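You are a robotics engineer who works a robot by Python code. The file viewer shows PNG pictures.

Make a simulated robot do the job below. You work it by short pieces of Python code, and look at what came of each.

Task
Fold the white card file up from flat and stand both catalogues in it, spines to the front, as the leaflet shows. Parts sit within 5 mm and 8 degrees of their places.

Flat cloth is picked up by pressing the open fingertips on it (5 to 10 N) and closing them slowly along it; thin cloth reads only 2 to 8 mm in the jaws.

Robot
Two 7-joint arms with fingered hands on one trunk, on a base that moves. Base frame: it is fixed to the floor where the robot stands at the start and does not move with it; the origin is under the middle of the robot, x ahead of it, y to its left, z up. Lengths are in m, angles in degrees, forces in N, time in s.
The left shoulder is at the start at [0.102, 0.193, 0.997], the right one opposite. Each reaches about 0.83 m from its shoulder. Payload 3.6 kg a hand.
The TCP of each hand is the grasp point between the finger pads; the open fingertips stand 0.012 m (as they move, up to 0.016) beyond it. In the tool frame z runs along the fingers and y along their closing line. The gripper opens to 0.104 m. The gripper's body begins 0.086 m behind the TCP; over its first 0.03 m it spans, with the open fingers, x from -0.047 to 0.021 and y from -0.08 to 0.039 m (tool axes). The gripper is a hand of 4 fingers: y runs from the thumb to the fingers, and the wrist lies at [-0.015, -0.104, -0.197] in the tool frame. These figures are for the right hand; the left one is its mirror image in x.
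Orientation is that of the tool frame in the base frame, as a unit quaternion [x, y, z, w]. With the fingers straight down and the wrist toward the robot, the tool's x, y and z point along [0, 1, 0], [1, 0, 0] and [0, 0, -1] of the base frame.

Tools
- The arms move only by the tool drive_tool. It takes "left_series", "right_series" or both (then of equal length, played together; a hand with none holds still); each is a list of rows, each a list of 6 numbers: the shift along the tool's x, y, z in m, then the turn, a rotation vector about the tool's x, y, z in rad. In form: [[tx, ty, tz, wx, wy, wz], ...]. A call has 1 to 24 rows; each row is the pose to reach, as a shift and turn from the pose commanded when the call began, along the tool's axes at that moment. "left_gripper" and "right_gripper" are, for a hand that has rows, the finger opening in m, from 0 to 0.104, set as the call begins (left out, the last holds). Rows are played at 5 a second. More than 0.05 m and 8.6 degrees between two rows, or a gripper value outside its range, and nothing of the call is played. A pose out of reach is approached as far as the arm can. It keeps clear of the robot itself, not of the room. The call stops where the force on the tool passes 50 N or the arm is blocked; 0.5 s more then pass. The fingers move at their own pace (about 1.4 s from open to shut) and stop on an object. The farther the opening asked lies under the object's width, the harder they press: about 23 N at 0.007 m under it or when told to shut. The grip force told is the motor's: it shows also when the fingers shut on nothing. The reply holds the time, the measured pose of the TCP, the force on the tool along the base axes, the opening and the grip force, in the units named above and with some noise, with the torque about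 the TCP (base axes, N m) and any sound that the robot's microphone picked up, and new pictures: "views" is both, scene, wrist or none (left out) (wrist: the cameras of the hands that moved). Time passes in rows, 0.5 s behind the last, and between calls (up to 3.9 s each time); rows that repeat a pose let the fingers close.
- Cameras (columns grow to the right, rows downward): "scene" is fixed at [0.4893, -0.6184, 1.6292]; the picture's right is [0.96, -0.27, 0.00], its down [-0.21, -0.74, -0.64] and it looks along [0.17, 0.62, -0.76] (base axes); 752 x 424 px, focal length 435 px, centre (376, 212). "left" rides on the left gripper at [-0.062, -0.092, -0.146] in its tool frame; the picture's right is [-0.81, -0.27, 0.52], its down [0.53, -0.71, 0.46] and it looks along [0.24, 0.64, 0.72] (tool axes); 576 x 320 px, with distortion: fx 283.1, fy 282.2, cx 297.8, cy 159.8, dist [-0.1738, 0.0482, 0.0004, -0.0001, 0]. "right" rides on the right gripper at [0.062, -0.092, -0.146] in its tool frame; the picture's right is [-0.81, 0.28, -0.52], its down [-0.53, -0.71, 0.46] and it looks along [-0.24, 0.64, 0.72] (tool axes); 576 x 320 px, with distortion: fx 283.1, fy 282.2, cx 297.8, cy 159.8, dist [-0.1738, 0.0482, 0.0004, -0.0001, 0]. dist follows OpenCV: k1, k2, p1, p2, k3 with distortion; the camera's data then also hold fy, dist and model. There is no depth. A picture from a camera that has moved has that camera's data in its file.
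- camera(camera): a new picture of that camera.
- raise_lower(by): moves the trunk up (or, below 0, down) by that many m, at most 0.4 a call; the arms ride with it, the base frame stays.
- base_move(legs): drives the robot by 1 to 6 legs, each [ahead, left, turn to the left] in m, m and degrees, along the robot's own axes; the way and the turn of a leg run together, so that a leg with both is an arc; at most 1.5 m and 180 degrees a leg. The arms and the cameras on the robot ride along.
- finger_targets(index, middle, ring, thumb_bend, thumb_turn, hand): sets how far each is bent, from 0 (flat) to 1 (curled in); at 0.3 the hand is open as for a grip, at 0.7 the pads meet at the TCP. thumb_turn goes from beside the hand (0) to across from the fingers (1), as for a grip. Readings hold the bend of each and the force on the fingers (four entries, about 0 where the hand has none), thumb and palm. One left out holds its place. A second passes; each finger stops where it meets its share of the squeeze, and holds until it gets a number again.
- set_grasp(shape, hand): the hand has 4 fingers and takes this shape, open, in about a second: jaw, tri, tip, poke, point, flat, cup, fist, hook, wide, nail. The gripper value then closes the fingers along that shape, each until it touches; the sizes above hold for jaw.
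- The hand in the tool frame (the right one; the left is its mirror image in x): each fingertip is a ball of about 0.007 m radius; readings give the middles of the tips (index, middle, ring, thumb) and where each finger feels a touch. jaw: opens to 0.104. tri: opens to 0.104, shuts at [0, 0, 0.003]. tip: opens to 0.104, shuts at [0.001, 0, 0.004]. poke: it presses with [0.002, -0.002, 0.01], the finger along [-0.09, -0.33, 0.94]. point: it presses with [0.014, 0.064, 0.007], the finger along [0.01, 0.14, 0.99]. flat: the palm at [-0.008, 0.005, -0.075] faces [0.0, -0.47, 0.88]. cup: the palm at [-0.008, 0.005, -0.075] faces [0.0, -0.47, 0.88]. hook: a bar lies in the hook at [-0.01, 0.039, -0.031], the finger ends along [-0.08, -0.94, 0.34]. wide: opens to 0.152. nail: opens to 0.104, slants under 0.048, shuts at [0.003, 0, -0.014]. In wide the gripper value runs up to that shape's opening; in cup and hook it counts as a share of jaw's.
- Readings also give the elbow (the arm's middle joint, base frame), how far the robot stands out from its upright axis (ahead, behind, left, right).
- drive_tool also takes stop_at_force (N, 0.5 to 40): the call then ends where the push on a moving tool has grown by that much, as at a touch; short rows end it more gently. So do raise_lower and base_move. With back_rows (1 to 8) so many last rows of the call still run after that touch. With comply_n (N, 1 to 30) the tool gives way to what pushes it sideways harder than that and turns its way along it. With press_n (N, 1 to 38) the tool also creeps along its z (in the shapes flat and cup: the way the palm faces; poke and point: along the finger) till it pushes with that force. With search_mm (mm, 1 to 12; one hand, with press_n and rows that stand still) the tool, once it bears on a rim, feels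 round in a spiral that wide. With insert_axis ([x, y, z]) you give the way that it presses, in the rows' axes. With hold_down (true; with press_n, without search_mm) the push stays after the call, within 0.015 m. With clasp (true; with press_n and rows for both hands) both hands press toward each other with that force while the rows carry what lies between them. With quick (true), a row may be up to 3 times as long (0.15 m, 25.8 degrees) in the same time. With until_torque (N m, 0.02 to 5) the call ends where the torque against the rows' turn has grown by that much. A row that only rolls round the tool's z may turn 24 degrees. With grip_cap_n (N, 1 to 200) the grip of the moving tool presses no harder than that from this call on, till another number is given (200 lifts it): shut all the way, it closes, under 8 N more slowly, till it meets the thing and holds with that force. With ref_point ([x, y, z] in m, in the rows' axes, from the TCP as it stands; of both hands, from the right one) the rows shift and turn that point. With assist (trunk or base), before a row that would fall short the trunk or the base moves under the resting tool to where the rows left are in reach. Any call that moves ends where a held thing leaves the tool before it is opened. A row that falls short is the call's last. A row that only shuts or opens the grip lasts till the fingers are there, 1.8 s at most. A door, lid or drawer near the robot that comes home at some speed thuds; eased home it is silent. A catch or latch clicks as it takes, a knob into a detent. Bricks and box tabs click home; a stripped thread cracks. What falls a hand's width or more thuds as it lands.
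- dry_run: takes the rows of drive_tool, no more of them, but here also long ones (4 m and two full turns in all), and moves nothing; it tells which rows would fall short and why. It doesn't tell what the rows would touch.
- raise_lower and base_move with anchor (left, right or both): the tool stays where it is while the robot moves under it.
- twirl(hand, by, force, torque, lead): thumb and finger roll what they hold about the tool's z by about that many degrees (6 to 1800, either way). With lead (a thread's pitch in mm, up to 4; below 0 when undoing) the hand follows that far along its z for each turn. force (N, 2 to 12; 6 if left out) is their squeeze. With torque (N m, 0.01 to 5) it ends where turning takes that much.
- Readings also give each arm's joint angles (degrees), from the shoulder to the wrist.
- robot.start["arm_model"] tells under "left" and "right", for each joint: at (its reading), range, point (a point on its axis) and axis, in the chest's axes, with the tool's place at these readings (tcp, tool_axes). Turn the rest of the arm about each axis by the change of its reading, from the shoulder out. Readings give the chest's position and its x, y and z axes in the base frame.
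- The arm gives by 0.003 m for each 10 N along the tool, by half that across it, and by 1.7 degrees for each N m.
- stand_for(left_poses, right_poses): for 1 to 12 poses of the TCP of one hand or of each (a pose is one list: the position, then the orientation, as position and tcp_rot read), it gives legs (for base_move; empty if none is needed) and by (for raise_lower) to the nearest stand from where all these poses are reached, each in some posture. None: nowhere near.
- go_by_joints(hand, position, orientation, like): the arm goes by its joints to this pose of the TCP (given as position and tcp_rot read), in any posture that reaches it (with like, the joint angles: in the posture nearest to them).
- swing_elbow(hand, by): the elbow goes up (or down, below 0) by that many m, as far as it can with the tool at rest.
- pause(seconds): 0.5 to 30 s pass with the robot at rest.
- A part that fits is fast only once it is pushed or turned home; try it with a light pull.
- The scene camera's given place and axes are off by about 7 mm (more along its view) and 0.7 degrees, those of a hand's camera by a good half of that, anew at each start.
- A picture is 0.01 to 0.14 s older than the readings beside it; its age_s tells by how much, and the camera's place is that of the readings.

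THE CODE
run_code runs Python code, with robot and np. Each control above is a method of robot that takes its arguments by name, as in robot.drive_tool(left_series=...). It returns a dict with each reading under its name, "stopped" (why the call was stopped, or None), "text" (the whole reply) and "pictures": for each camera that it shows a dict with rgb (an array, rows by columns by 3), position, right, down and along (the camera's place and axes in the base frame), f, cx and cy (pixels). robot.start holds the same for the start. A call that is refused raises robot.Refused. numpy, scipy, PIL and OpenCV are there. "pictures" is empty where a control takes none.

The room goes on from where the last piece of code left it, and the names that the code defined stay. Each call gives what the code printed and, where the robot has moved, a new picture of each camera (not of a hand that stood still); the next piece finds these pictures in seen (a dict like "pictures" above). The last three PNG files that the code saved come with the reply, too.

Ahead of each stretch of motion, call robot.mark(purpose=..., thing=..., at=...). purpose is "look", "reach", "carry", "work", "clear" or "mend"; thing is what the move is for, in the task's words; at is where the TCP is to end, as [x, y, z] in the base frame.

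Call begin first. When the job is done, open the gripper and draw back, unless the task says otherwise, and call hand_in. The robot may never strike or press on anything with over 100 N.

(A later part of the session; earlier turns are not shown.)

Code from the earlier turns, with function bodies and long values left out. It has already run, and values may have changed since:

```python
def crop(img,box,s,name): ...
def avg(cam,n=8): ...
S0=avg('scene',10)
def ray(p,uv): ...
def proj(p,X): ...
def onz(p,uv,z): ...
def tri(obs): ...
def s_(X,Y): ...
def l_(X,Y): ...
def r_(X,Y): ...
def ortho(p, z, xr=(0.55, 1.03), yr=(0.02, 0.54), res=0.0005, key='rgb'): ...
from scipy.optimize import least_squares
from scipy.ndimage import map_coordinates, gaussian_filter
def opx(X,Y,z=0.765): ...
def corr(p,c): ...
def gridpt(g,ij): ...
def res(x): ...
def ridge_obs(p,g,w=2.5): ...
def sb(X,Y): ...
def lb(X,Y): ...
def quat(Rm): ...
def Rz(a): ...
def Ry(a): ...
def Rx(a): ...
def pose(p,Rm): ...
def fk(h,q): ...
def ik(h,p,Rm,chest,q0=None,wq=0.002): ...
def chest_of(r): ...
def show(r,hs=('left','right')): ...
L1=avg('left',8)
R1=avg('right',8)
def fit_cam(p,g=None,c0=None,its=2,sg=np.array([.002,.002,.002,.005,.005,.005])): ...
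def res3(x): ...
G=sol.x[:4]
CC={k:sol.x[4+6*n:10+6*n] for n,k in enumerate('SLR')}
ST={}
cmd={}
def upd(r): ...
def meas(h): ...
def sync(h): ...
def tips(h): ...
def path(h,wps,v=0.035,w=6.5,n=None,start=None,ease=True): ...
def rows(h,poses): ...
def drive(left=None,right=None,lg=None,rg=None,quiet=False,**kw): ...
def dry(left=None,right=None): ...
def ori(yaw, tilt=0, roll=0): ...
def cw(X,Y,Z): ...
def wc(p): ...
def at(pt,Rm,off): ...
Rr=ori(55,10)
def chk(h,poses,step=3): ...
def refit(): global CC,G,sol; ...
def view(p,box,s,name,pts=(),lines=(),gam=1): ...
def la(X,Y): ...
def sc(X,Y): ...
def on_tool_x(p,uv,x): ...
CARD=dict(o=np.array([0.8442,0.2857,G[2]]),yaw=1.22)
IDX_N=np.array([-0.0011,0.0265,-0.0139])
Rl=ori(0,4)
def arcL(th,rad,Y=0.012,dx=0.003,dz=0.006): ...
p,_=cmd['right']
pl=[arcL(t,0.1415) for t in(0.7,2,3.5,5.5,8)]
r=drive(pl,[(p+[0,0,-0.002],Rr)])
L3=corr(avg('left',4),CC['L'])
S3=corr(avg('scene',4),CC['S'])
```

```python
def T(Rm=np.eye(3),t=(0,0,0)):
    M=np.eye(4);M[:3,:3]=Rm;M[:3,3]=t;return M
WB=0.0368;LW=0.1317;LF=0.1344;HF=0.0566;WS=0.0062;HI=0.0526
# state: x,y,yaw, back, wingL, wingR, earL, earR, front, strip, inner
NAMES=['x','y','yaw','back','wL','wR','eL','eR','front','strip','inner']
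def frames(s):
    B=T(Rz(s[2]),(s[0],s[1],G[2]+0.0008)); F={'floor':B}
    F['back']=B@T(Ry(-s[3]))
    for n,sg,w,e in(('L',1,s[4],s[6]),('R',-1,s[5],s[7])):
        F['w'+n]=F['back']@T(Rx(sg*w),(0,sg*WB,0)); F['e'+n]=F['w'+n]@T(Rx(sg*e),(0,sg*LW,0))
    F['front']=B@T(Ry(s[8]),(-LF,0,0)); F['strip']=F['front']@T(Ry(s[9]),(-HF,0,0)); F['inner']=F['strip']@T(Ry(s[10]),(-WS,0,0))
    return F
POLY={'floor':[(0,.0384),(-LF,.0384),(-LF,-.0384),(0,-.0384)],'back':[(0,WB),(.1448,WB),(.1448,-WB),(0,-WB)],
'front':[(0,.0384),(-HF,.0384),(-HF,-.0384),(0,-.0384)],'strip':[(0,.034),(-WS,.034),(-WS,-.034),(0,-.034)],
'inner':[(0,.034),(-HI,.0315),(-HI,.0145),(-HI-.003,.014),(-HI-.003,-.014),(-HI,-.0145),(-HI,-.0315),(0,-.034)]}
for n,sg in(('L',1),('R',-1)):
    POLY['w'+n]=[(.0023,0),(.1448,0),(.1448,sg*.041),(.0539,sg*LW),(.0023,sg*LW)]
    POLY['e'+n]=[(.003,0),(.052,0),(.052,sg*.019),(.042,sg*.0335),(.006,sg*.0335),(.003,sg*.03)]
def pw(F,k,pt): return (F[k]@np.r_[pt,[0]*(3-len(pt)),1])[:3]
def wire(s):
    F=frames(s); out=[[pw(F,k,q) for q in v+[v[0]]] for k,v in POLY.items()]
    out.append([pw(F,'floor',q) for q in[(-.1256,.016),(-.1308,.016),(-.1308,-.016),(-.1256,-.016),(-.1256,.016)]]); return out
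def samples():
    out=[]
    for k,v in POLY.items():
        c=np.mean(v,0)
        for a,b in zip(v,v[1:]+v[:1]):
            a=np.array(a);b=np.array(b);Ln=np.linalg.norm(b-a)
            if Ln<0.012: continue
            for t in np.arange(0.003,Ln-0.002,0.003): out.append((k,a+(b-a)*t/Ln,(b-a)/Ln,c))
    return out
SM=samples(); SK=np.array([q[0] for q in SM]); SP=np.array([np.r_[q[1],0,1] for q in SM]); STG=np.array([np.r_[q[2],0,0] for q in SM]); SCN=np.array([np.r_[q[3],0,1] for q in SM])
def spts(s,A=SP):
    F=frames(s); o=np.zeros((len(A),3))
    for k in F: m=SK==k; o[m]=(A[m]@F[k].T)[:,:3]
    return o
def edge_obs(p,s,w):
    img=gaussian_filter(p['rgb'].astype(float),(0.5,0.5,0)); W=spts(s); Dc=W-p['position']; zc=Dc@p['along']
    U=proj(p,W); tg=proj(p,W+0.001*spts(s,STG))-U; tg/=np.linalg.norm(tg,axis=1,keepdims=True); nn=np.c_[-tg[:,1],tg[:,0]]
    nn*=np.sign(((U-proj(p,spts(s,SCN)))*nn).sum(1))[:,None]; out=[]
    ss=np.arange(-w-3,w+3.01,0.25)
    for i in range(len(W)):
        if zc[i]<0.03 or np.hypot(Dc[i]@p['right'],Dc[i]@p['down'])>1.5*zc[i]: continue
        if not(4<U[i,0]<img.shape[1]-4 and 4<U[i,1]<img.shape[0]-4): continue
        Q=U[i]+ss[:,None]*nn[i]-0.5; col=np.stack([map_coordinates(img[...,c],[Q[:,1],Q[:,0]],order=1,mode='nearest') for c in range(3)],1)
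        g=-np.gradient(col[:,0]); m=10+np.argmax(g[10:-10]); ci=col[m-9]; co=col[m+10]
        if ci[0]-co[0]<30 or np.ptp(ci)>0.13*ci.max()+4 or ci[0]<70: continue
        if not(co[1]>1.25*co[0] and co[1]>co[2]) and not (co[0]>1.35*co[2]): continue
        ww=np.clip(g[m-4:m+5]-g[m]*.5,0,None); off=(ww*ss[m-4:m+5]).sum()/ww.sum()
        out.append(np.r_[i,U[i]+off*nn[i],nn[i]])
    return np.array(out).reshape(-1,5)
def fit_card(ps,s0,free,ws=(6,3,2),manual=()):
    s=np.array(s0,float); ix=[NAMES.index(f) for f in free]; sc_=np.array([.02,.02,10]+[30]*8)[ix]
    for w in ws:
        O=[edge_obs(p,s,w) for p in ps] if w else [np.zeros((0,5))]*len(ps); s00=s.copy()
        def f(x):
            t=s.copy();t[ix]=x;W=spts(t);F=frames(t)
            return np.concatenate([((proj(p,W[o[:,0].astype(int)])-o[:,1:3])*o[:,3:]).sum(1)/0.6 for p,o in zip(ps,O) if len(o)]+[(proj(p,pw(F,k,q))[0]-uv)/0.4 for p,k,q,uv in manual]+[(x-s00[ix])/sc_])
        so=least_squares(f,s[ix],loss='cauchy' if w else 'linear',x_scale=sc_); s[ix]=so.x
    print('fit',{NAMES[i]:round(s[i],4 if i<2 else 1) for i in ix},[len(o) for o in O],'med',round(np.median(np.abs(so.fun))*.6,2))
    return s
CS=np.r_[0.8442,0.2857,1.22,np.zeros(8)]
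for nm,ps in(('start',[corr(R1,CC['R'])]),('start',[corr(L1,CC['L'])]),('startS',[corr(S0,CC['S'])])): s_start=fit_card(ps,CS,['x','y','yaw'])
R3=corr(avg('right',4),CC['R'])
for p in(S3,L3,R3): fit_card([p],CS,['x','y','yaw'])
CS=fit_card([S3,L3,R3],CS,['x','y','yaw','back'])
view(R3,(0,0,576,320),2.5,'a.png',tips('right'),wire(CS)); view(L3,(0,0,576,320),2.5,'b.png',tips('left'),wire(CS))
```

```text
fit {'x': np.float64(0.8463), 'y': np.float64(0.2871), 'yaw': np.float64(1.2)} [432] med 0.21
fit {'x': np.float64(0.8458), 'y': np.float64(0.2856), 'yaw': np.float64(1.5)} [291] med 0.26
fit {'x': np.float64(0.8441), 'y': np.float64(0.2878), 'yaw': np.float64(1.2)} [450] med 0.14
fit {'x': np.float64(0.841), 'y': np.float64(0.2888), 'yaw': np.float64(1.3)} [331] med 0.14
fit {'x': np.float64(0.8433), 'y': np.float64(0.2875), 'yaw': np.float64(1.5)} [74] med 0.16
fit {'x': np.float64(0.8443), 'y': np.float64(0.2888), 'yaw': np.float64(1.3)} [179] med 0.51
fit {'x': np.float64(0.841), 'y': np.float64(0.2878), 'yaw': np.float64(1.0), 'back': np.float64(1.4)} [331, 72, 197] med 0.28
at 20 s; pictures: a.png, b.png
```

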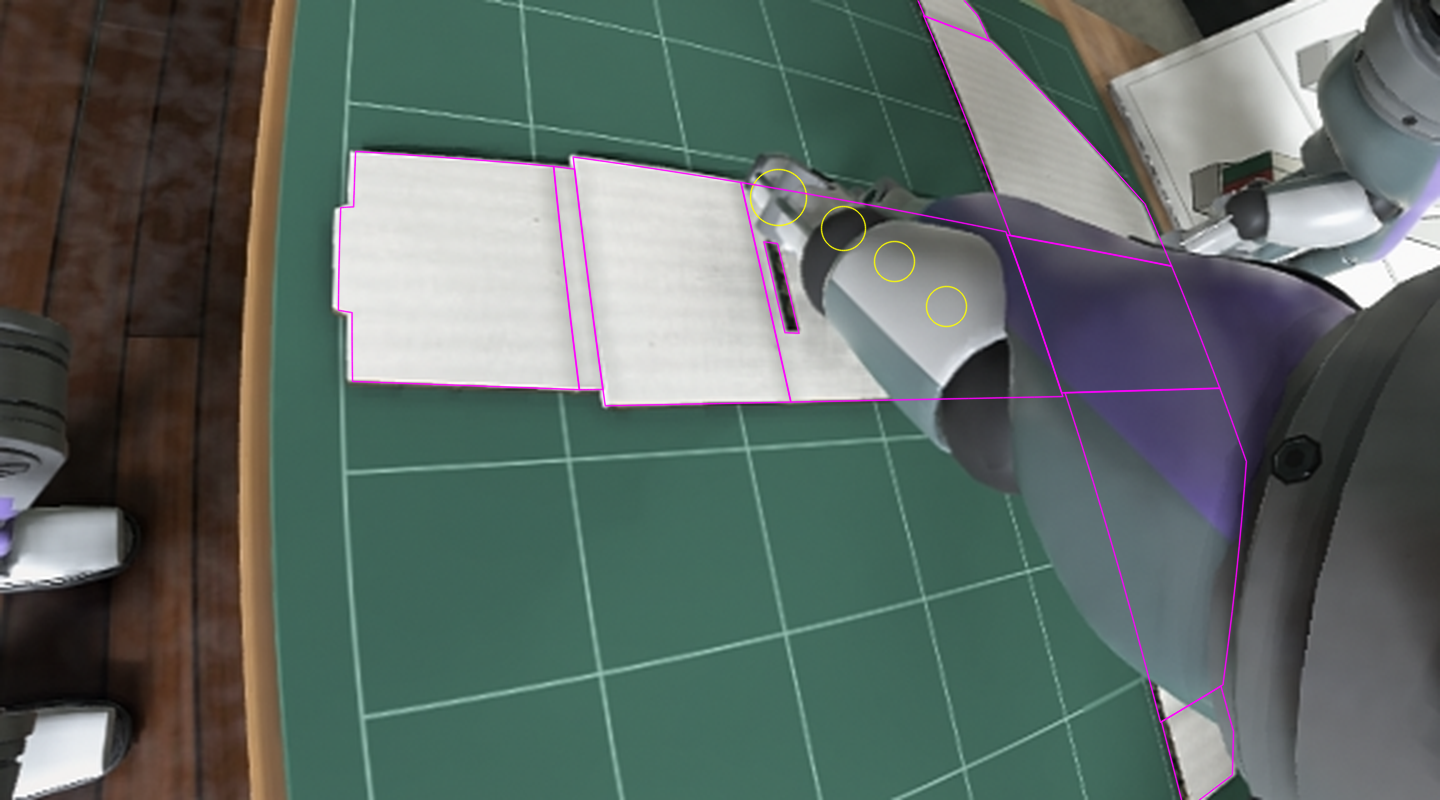

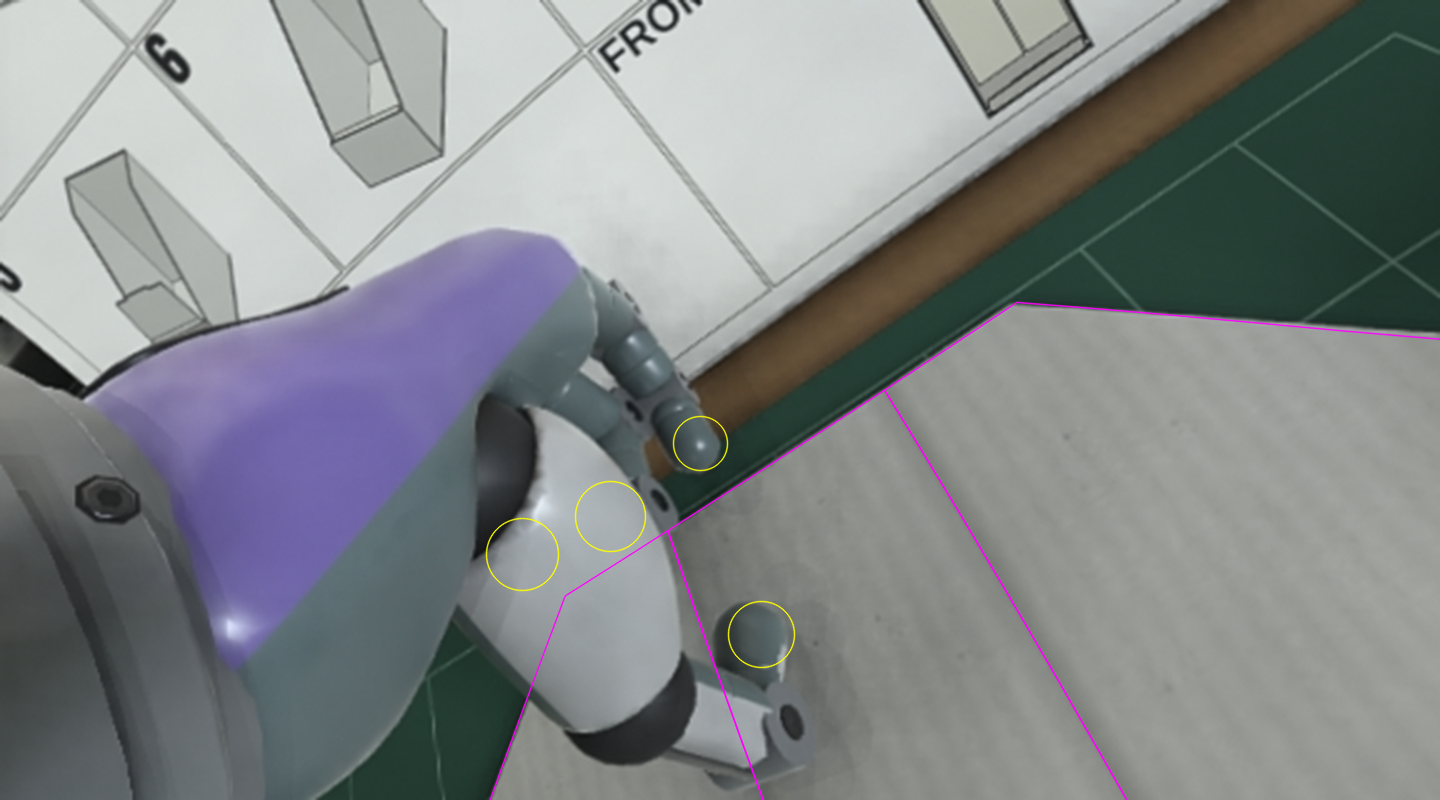

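```python
def setcard(s): CARD['o']=np.array([s[0],s[1],G[2]]); CARD['yaw']=s[2]
CS=np.r_[0.8418,0.288,1.25,np.zeros(8)]; setcard(CS)
def down_axis(h,d=(0,0,-1)): return [float(v) for v in cmd[h][1].T@(np.array(d,float)/np.linalg.norm(d))]
robot.mark(purpose='work',thing='white card file: hold the floor down',at=[0.686,0.213,0.763])
sync('right')
r=drive(right=[cmd['right']]*5,press_n=8,hold_down=True,insert_axis=down_axis('right'))
print(np.round(wc(tips('right')),4))
robot.mark(purpose='mend',thing='white card file: nail under the far edge of the back again',at=[0.962,0.30,0.758])
r=drive(left=path('left',[at(cw(0.154,0.010,0.0085),Rl,IDX_N)],n=3),quiet=True)
r=drive(left=[cmd['left']]*4,press_n=3)
show(r,['right']); print(np.round(wc(tips('left')),4),r.get('left_touch'))
```

```text
t 21.8 stopped None []
right [0.6872, 0.2134, 0.7631] F [-0.9, -2.0, 6.9] gap 0.0959 grip 0.1 ff [0.0, 6.6, 0.0, 0.1, 0.0, 0.1] q [90.1, 45.6, -82.4, 124.1, -130.0, 61.8, -154.7] elb [0.5649, -0.1347, 0.9888]
  err mm [ 0.7  0.2 -3.7] deg 1.1
["right joints allow a turn about the tool's z of: [70.0, -10.0]"]
[[-0.1082  0.0159  0.0121]
 [-0.0829  0.0097  0.0056]
 [-0.0705 -0.0098  0.0118]
 [-0.1537  0.0022  0.0379]]
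t 24.2 stopped None []
left [0.9695, 0.3038, 0.758] F [0.1, 0.7, 3.9] gap 0.0408 grip 0.2 ff [2.8, 0.0, 0.0, 0.1, 0.4, 0.0] q [95.7, 10.5, -67.0, 55.3, 36.2, -64.0, 45.3] elb [0.6416, 0.4846, 0.9829]
  err mm [ 1.4  1.3 -2.8] deg 0.3
["left joints allow a turn about the tool's z of: [50.0, -40.0]"]
t 24.2 stopped None []
right [0.6873, 0.2153, 0.7643] F [-0.1, -1.6, 7.9] gap 0.0959 grip 0.0 ff [0.1, 7.6, 0.0, 0.0, 0.0, 0.1] q [89.9, 45.7, -82.4, 124.2, -130.4, 61.4, -154.6] elb [0.5608, -0.131, 0.9868]
[[0.1559 0.0113 0.0058]
 [0.127  0.0216 0.0406]
 [0.1256 0.0389 0.0484]
 [0.1014 0.0129 0.0106]] [[-0.0048, 0.0235, -0.0064], None, None, [0.0016, -0.0224, -0.0072]]
at 24 s; pictures: scene, right, left
```

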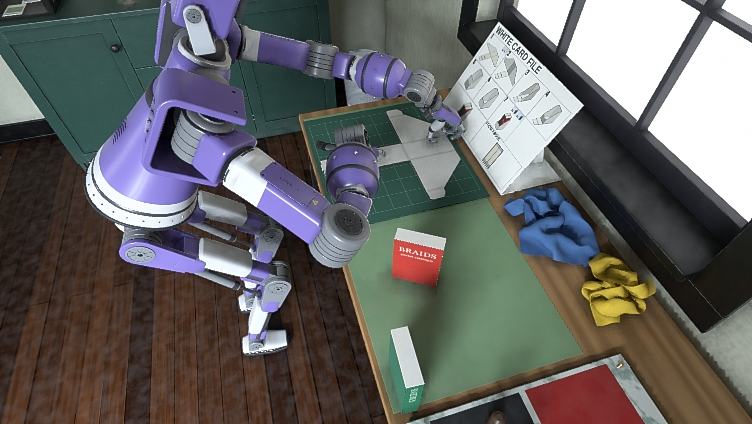

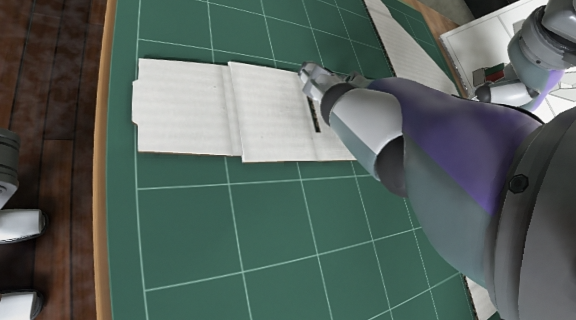

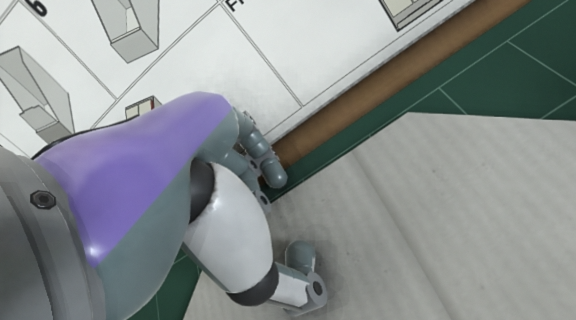

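```python
robot.mark(purpose='work',thing='white card file: raise the back',at=[0.958,0.303,0.759])
NAIL=np.array([-0.0011,0.0237,-0.007])
p,Rm=cmd['left']; n0=p+Rm@NAIL
pl=[at(n0+[-0.012*u,0,0],Ry(3*min(1,2*u))@Rm,NAIL) for u in np.arange(1,8)/7]
r=drive(left=pl,press_n=3)
show(r,['right']); print(np.round(wc(tips('left')),4),r.get('left_touch'),ST['left_fingertips'][0])
L3=corr(avg('left',4),CC['L']); S3=corr(avg('scene',4),CC['S'])
fit_card([S3],CS,['x','y','yaw','back'])
view(L3,(220,110,420,260),6,'a.png',tips('left')[:1],gam=0.7)
```

```text
t 26.1 stopped None []
left [0.9585, 0.3018, 0.7623] F [5.3, -1.5, 2.1] gap 0.0424 grip 0.1 ff [6.2, 0.0, 0.0, 0.0, 0.1, 0.0] q [96.1, 10.6, -66.3, 56.3, 38.2, -67.5, 44.3] elb [0.6421, 0.485, 0.9833]
  err mm [ 1.2 -2.   3. ] deg 0.5
["left joints allow a turn about the tool's z of: [50.0, -40.0]"]
t 26.1 stopped None []
right [0.6878, 0.2157, 0.7646] F [-1.5, -1.1, 9.0] gap 0.0959 grip 0.0 ff [0.0, 8.6, 0.1, 0.0, 0.0, 0.1] q [89.9, 45.6, -82.4, 124.1, -130.3, 61.5, -154.7] elb [0.5608, -0.131, 0.9868]
[[0.1467 0.0095 0.0078]
 [0.1183 0.0194 0.045 ]
 [0.1174 0.0366 0.053 ]
 [0.0912 0.011  0.0162]] [[-0.0002, 0.0262, -0.0077], None, None, None] [-0.0011, 0.0284, -0.0133]
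fit {'x': np.float64(0.8407), 'y': np.float64(0.2885), 'yaw': np.float64(1.3), 'back': np.float64(0.6)} [318] med 0.13
at 26 s; pictures: scene, left, a.png
```

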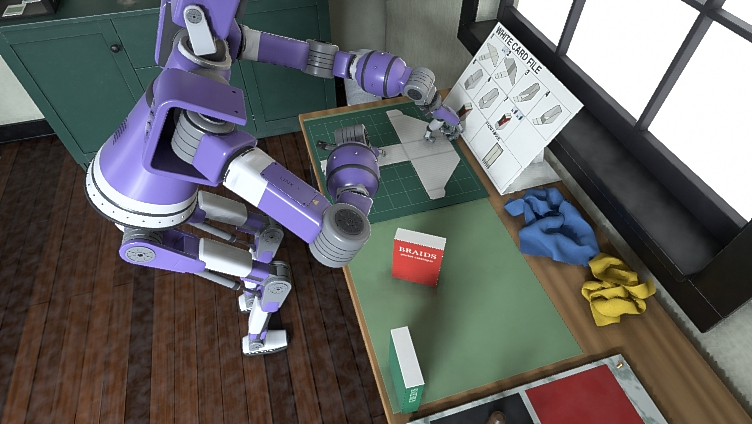

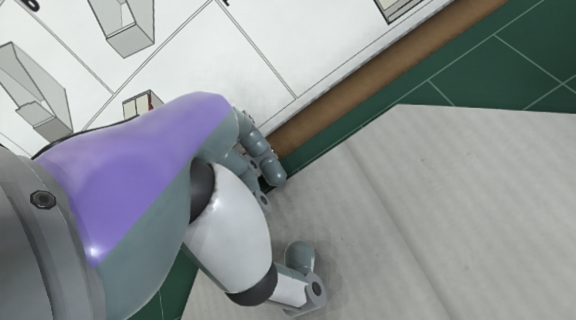

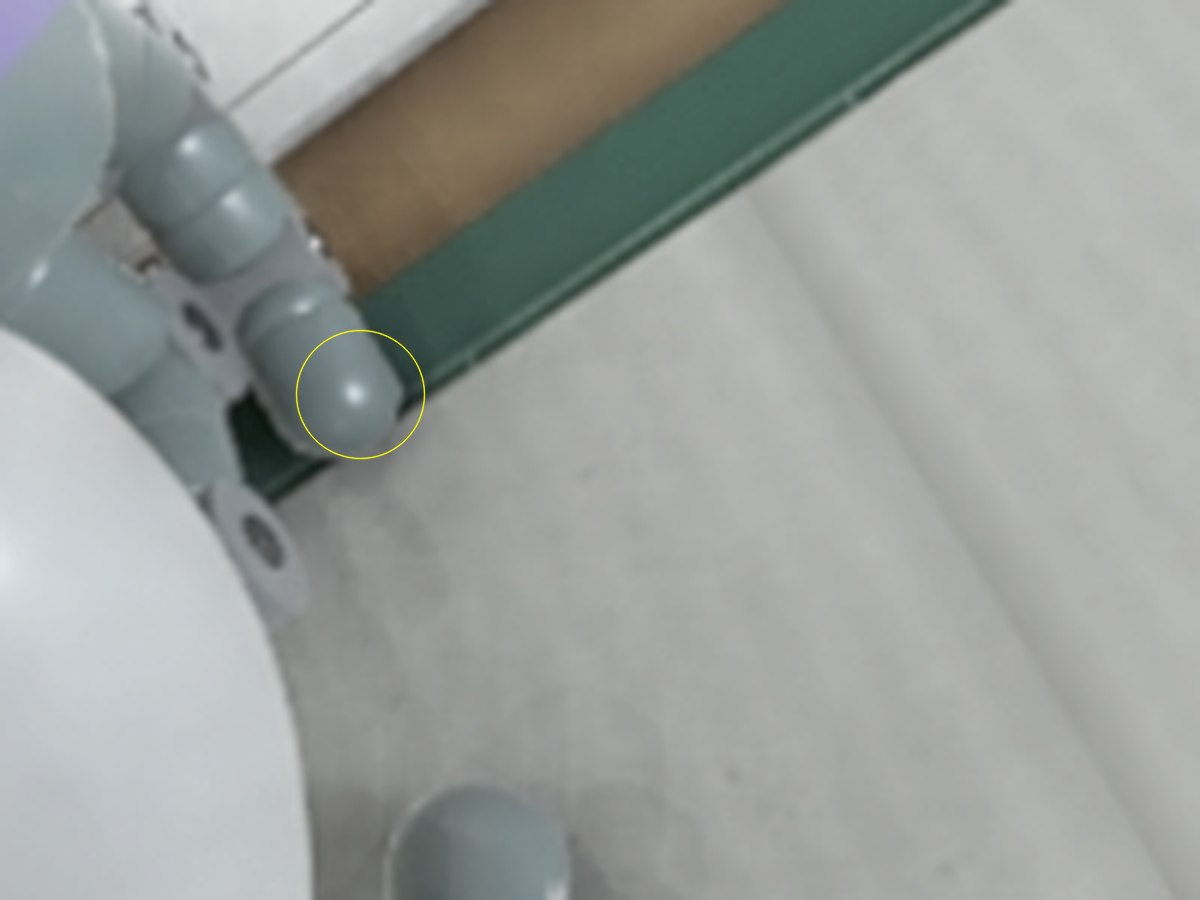

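```python
robot.mark(purpose='work',thing='white card file: raise the back',at=[0.955,0.302,0.788])
p,Rm=cmd['left']; rad=0.1448
pl=[(p+[-rad*(1-np.cos(np.radians(t)))-0.0005,0,rad*np.sin(np.radians(t))],Rm) for t in(0.6,1.6,3,5,7.5,10)]
r=drive(left=pl)
show(r,['right']); print(np.round(wc(tips('left')),4),r.get('left_touch'),ST['left_fingertips'][0])
S3=corr(avg('scene',4),CC['S'])
view(S3,(370,80,490,210),8,'a.png')
```

```text
t 27.7 stopped None []
left [0.9559, 0.3051, 0.7856] F [6.6, 0.5, 0.5] gap 0.0409 grip 0.1 ff [6.5, 0.0, 0.0, 0.0, 0.0, 0.0] q [97.4, 12.0, -65.2, 59.9, 39.0, -71.3, 44.5] elb [0.6462, 0.4905, 0.9906]
  err mm [ 0.1  3.3 -1.8] deg 0.3
["left joints allow a turn about the tool's z of: [60.0, -50.0]"]
t 27.7 stopped None []
right [0.6875, 0.2157, 0.7643] F [-1.6, -0.6, 8.9] gap 0.0959 grip 0.0 ff [0.1, 8.5, 0.0, 0.0, 0.1, 0.1] q [89.9, 45.8, -82.4, 124.2, -130.1, 61.1, -155.1] elb [0.5624, -0.1352, 0.9871]
[[0.1432 0.0132 0.0315]
 [0.1159 0.0229 0.0682]
 [0.1149 0.0401 0.0763]
 [0.0888 0.0143 0.0396]] [[0.0028, 0.0234, -0.0078], None, None, None] [-0.0009, 0.0273, -0.0137]
at 28 s; pictures: scene, left, a.png
```

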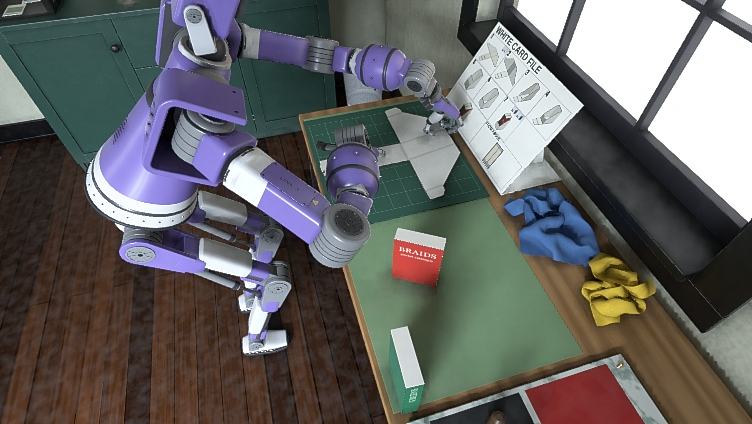

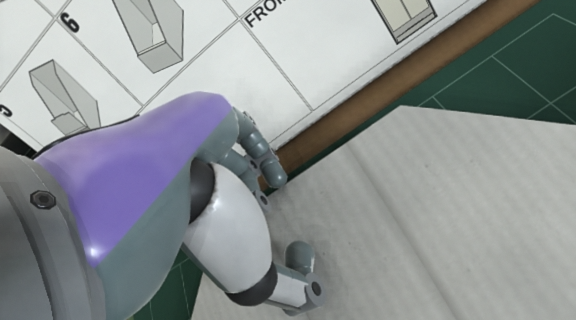

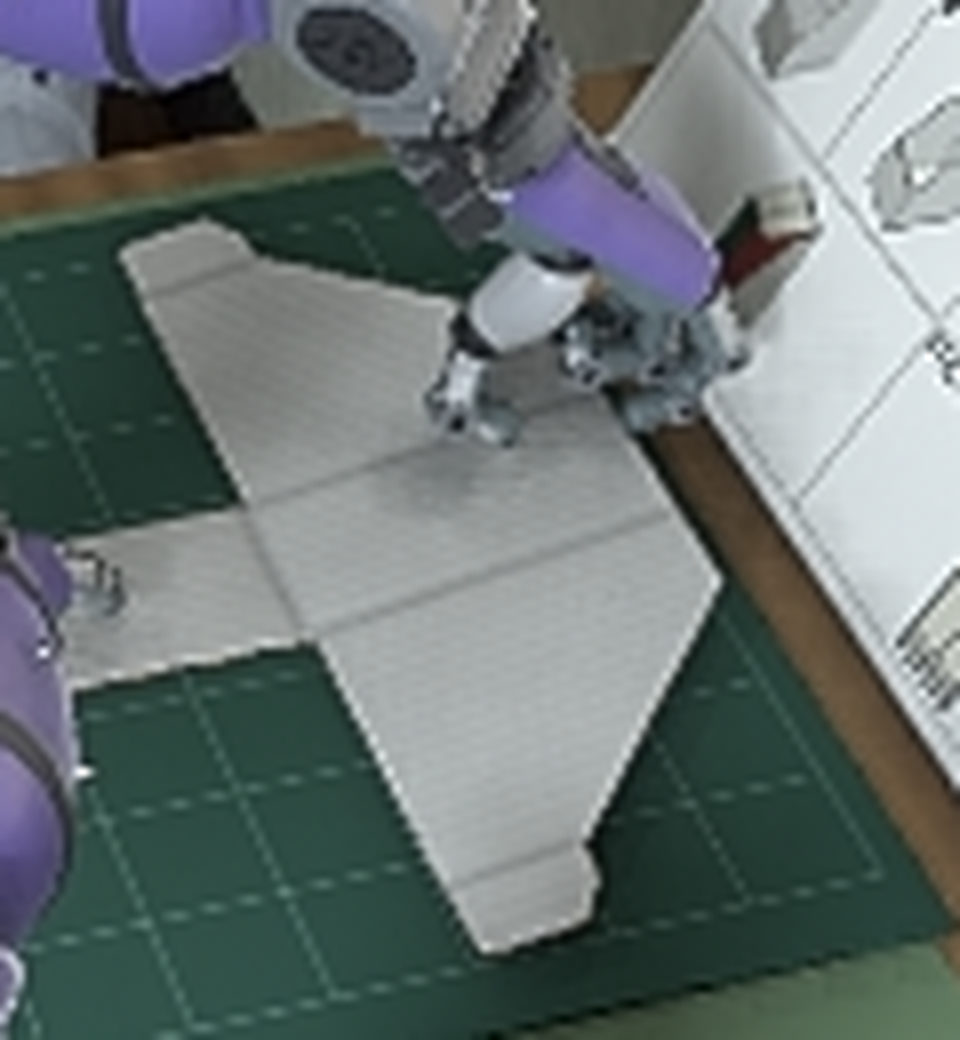

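```python
robot.mark(purpose='work',thing='white card file: raise the back',at=[0.885,0.302,0.885])
p,Rm=cmd['left']; n0=wc(p+Rm@NAIL); print(n0)
def rot_about_hinge(n,deg):
    c=np.array([0,0,0.001]); return Ry(-deg)@(n-c)+c
pl=[at(cw(*rot_about_hinge(n0,t)),Rm,NAIL) for t in(2.5,7,13,20,27,34,41,46.5,50)]
r=drive(left=pl+[pl[-1]]*3)
show(r,['right']); print(np.round(wc(tips('left')),4),r.get('left_touch'),ST['left_fingertips'][0])
S3=corr(avg('scene',4),CC['S'])
s=CS.copy(); s[3]=60; s=fit_card([S3],s,['x','y','yaw','back','wL','wR'])
view(S3,(360,60,490,210),7,'a.png',lines=wire(s))
```

```text
[0.13860652 0.00966284 0.02723786]
t 30.2 stopped None []
left [0.8839, 0.3027, 0.8875] F [5.4, -1.8, 7.2] gap 0.0405 grip 0.0 ff [8.6, 0.0, 0.0, 0.0, 0.1, 0.0] q [100.7, 21.4, -62.0, 89.8, 43.0, -92.0, 55.2] elb [0.6401, 0.5437, 1.0139]
  err mm [-2.3  2.4  3.2] deg 0.4
["left joints allow a turn about the tool's z of: [100.0, -90.0]"]
t 30.2 stopped None []
right [0.6852, 0.2154, 0.764] F [-2.0, 0.1, 6.8] gap 0.0959 grip 0.0 ff [0.0, 7.5, 0.0, 0.0, 0.0, 0.0] q [90.2, 45.7, -82.3, 124.4, -129.8, 61.5, -155.1] elb [0.5611, -0.1327, 0.9841]
[[0.0711 0.0123 0.1337]
 [0.0435 0.0221 0.1702]
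 [0.0425 0.0393 0.1782]
 [0.0166 0.0135 0.1413]] [[-0.0044, 0.0228, -0.007], None, None, None] [-0.0009, 0.0273, -0.0137]
fit {'x': np.float64(0.8364), 'y': np.float64(0.2894), 'yaw': np.float64(1.5), 'back': np.float64(60.1), 'wL': np.float64(0.3), 'wR': np.float64(-0.1)} [295] med 0.13
at 30 s; pictures: scene, left, a.png
```

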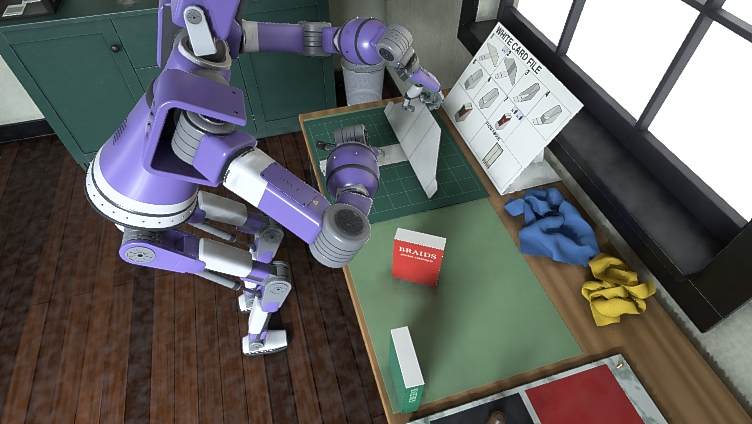

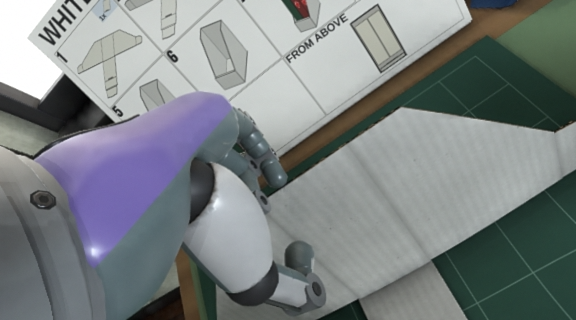

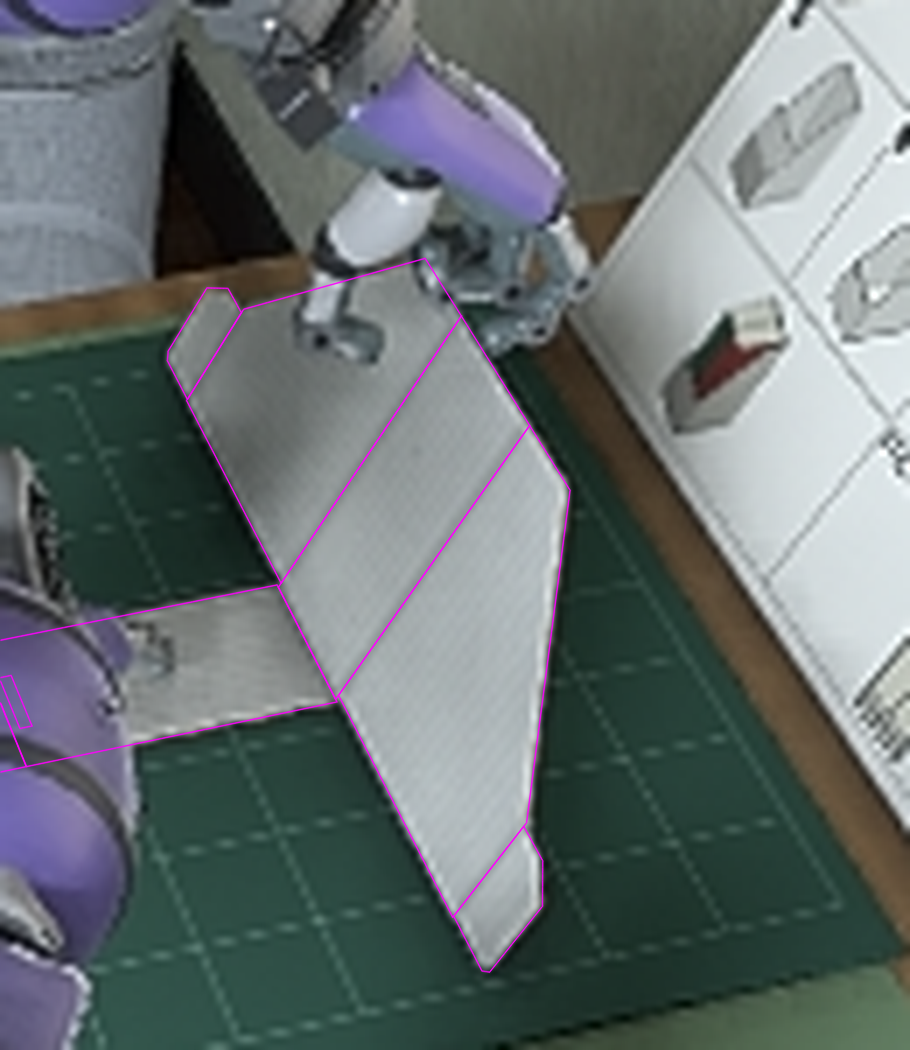

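```python
robot.mark(purpose='work',thing='white card file: raise the back',at=[0.78,0.302,0.905])
CS=s.copy(); CS[4:]=0; CS[2]=1.4; CS[1]=0.289; setcard(CS)
p,Rm=cmd['left']; n0=wc(p+Rm@NAIL); print(n0,np.hypot(n0[0],n0[2]-.001))
pl=[]
for t in(3,9,16,23,30,37,42,45):
    n=rot_about_hinge(n0,t); n=n+0.001*t/45*np.array([n[0],0,n[2]])/0.143
    pl.append(at(cw(*n),Rz(-12*t/45)@Ry(-5*t/45)@Rm,NAIL))
dry(pl); chk('left',pl,7)
```

```text
[0.07441029 0.00835015 0.12404413] 0.14379411762181535
every row is in reach
left fingertips at the last pose, as now bent (base frame): [[0.804, 0.298, 0.911], [0.777, 0.314, 0.945], [0.777, 0.33, 0.953], [0.75, 0.31, 0.914]]
left 0 [0.88  0.3   0.888] [101.  22. -62.  91.  43. -92.  55.] 0.0 elb [0.64 0.54 1.01] wr [0.8  0.32 1.1 ]
left 7 [0.778 0.303 0.9  ] [ 95.  32. -62. 121.  44. -97.  60.] 0.0 elb [0.61 0.6  1.  ] wr [0.69 0.34 1.1 ]
at 30 s; pictures: scene
```

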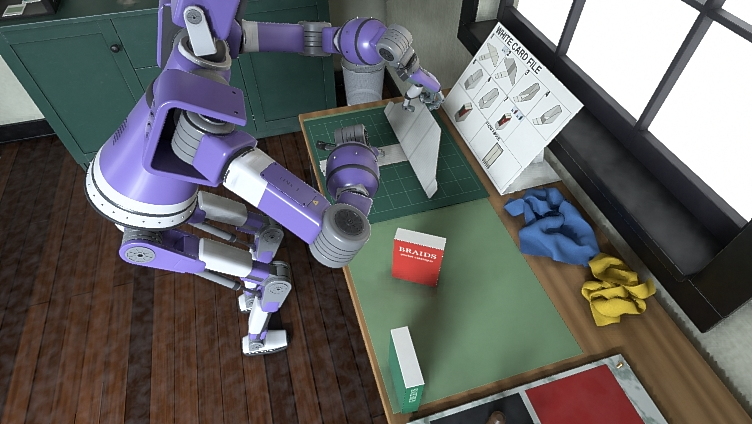

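```python
pl=[]
for t in(3,9,16,23,30,37,42,45):
    n=rot_about_hinge(n0,t); n=n-0.001*t/45*np.array([n[0],0,n[2]])/0.143
    pl.append(at(cw(*n),Rz(-6*t/45)@Rm,NAIL))
r=drive(left=pl+[pl[-1]]*2)
show(r,['right']); print(np.round(wc(tips('left')),4),r.get('left_touch'))
S3=corr(avg('scene',4),CC['S'])
s=CS.copy(); s[3]=105; s=fit_card([S3],s,['x','y','yaw','back','wL','wR'])
view(S3,(340,60,470,210),7,'a.png',lines=wire(s))
```

```text
t 32.4 stopped None []
left [0.7769, 0.3034, 0.903] F [-1.1, 1.1, 6.3] gap 0.0404 grip 0.0 ff [5.5, 0.0, 0.1, 0.0, 0.0, 0.0] q [96.2, 29.0, -60.6, 116.8, 46.1, -102.2, 63.5] elb [0.6204, 0.5815, 0.9964]
  err mm [-1.   3.2  3.2] deg 0.4
["left joints allow a turn about the tool's z of: [210.0, -140.0]"]
t 32.4 stopped None []
right [0.6856, 0.2157, 0.7637] F [-2.4, -0.9, 8.1] gap 0.0959 grip 0.0 ff [0.0, 8.3, 0.1, 0.0, 0.1, 0.0] q [89.9, 45.7, -82.5, 124.0, -130.1, 61.1, -155.2] elb [0.5611, -0.1327, 0.9841]
[[-0.0308  0.0113  0.1492]
 [-0.0571  0.024   0.1857]
 [-0.0563  0.0412  0.1937]
 [-0.0848  0.0184  0.1568]] [[-0.005, 0.0239, -0.0075], None, None, None]
fit {'x': np.float64(0.8361), 'y': np.float64(0.2895), 'yaw': np.float64(1.7), 'back': np.float64(104.4), 'wL': np.float64(0.1), 'wR': np.float64(0.0)} [368] med 0.26
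at 32 s; pictures: scene, left, a.png
```

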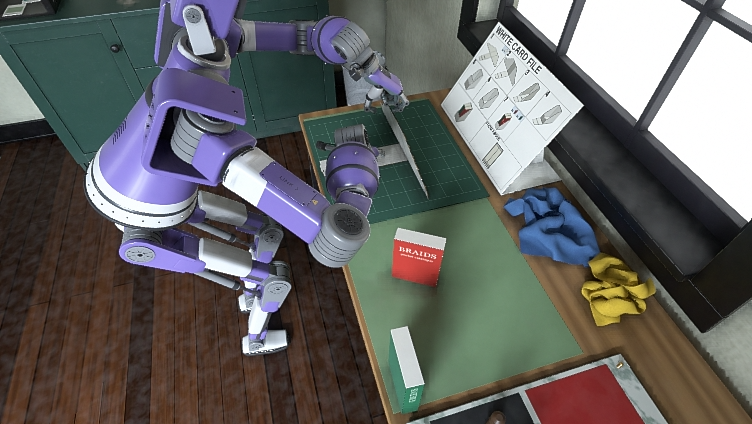

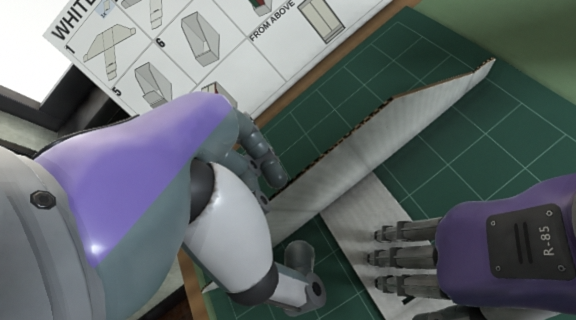

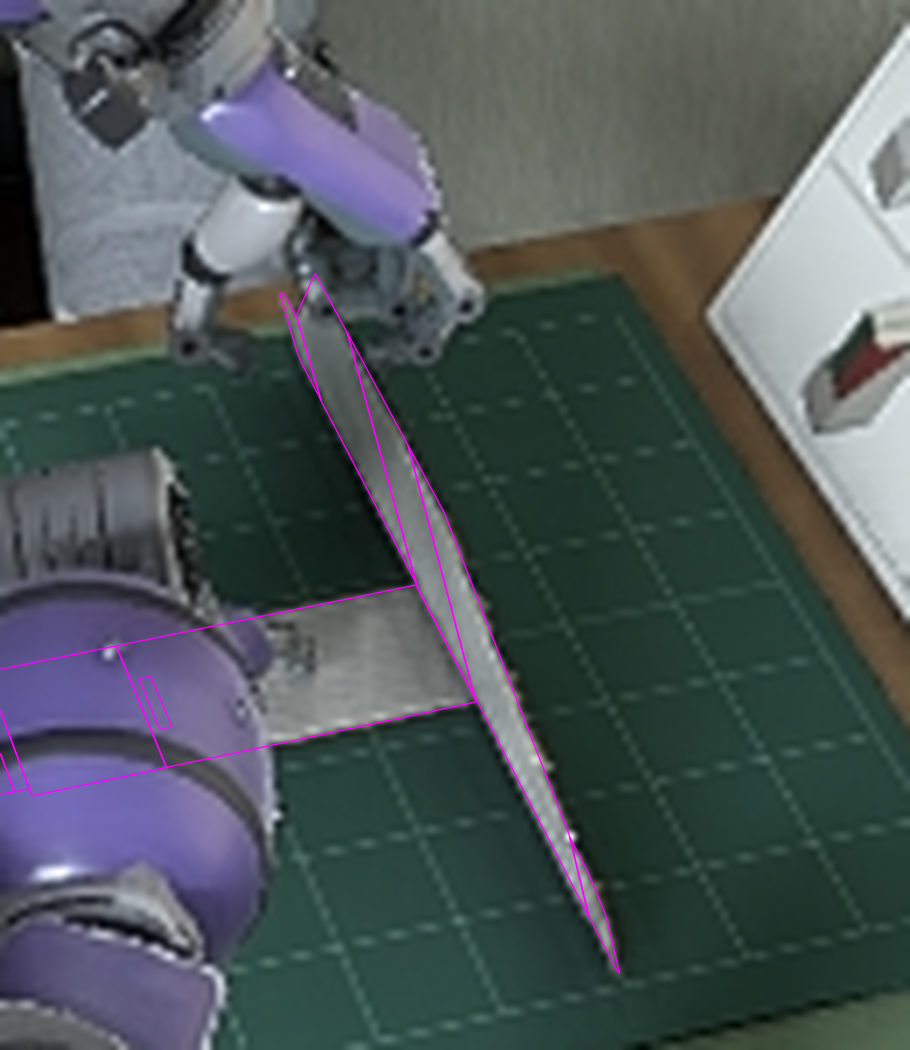

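```python
robot.mark(purpose='clear',thing='white card file: the back',at=[0.795,0.303,0.922])
p,Rm=cmd['left']
r=drive(left=[(p+[0.005,0,0.002],Rm),(p+[0.011,0,0.007],Rm),(p+[0.016,0,0.016],Rm),(p+[0.018,0,0.022],Rm)])
S3=corr(avg('scene',4),CC['S']); L3=corr(avg('left',4),CC['L'])
view(S3,(340,60,470,210),7,'a.png')
```

```text
t 33.8 stopped None []
left [0.7937, 0.3034, 0.9201] F [0.8, -0.1, 0.1] gap 0.0417 grip 0.1 ff [0.1, 0.0, 0.0, 0.0, 0.0, 0.0] q [98.8, 27.5, -59.1, 112.5, 48.2, -102.6, 60.6] elb [0.628, 0.5761, 1.0137]
  err mm [-2.2  3.2 -1.7] deg 0.2
["left joints allow a turn about the tool's z of: [170.0, -140.0]"]
at 34 s; pictures: scene, left, a.png
```

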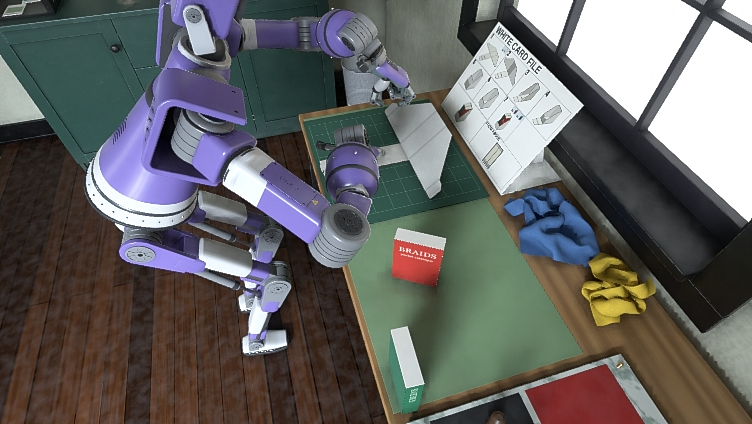

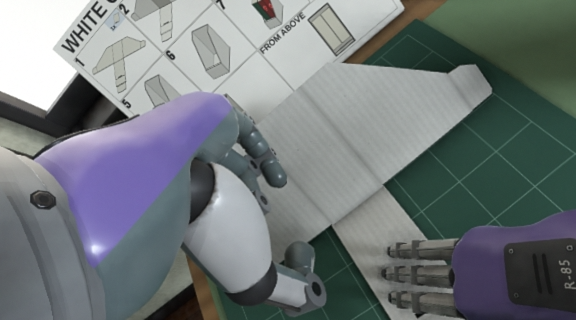

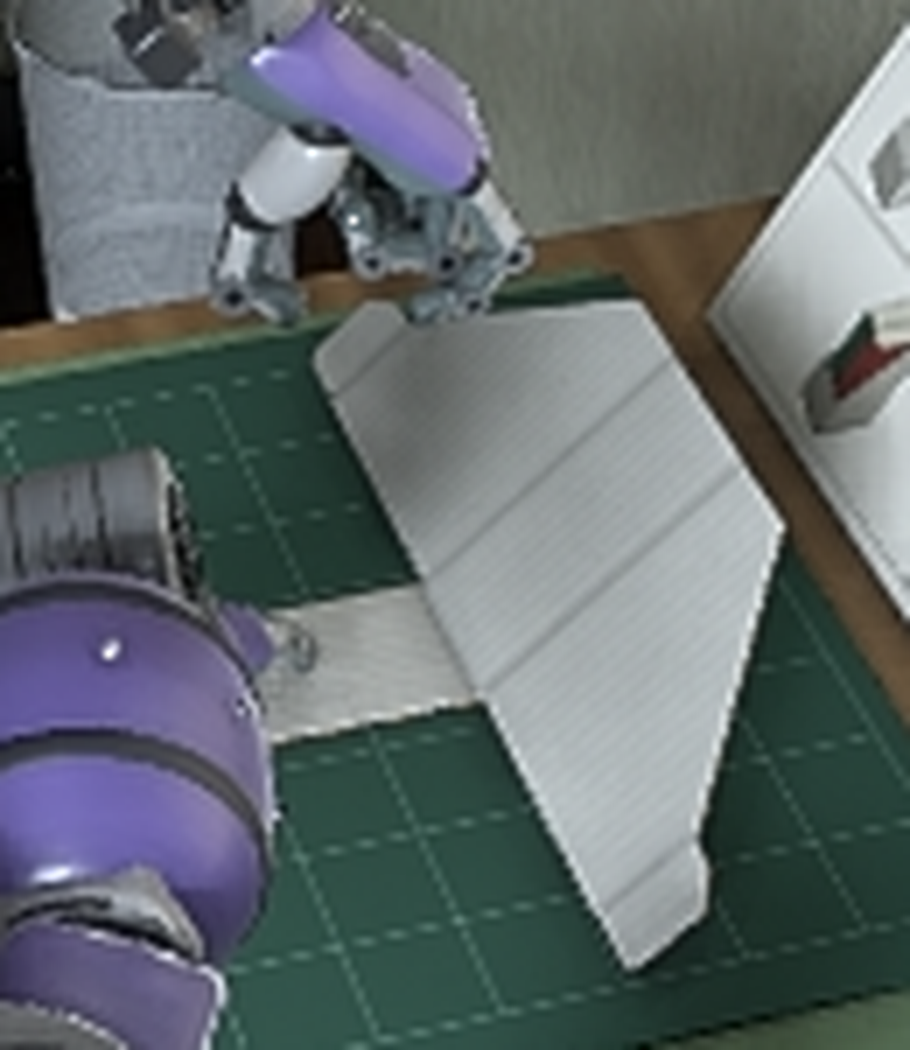

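```python
s=CS.copy(); s[3]=38; s=fit_card([S3],s,['x','y','yaw','back','wL','wR'],ws=(10,6,3,2))
fit_card([L3],s,['x','y','yaw','back','wR','eR'])
CS=s.copy(); CS[4:]=0
r=upd(robot.camera(camera='scene')); show(r)
view(L3,(200,40,576,320),3.5,'a.png',lines=wire(s))
R3=corr(avg('right',4),CC['R']); view(R3,(0,0,576,320),2.5,'b.png',lines=wire(s))
```

```text
fit {'x': np.float64(0.8374), 'y': np.float64(0.2897), 'yaw': np.float64(1.5), 'back': np.float64(42.5), 'wL': np.float64(0.2), 'wR': np.float64(0.1)} [310] med 0.13
fit {'x': np.float64(0.8388), 'y': np.float64(0.2888), 'yaw': np.float64(1.6), 'back': np.float64(45.4), 'wR': np.float64(0.3), 'eR': np.float64(0.1)} [194] med 0.2
t None stopped None []
at 34 s; pictures: a.png, b.png
```

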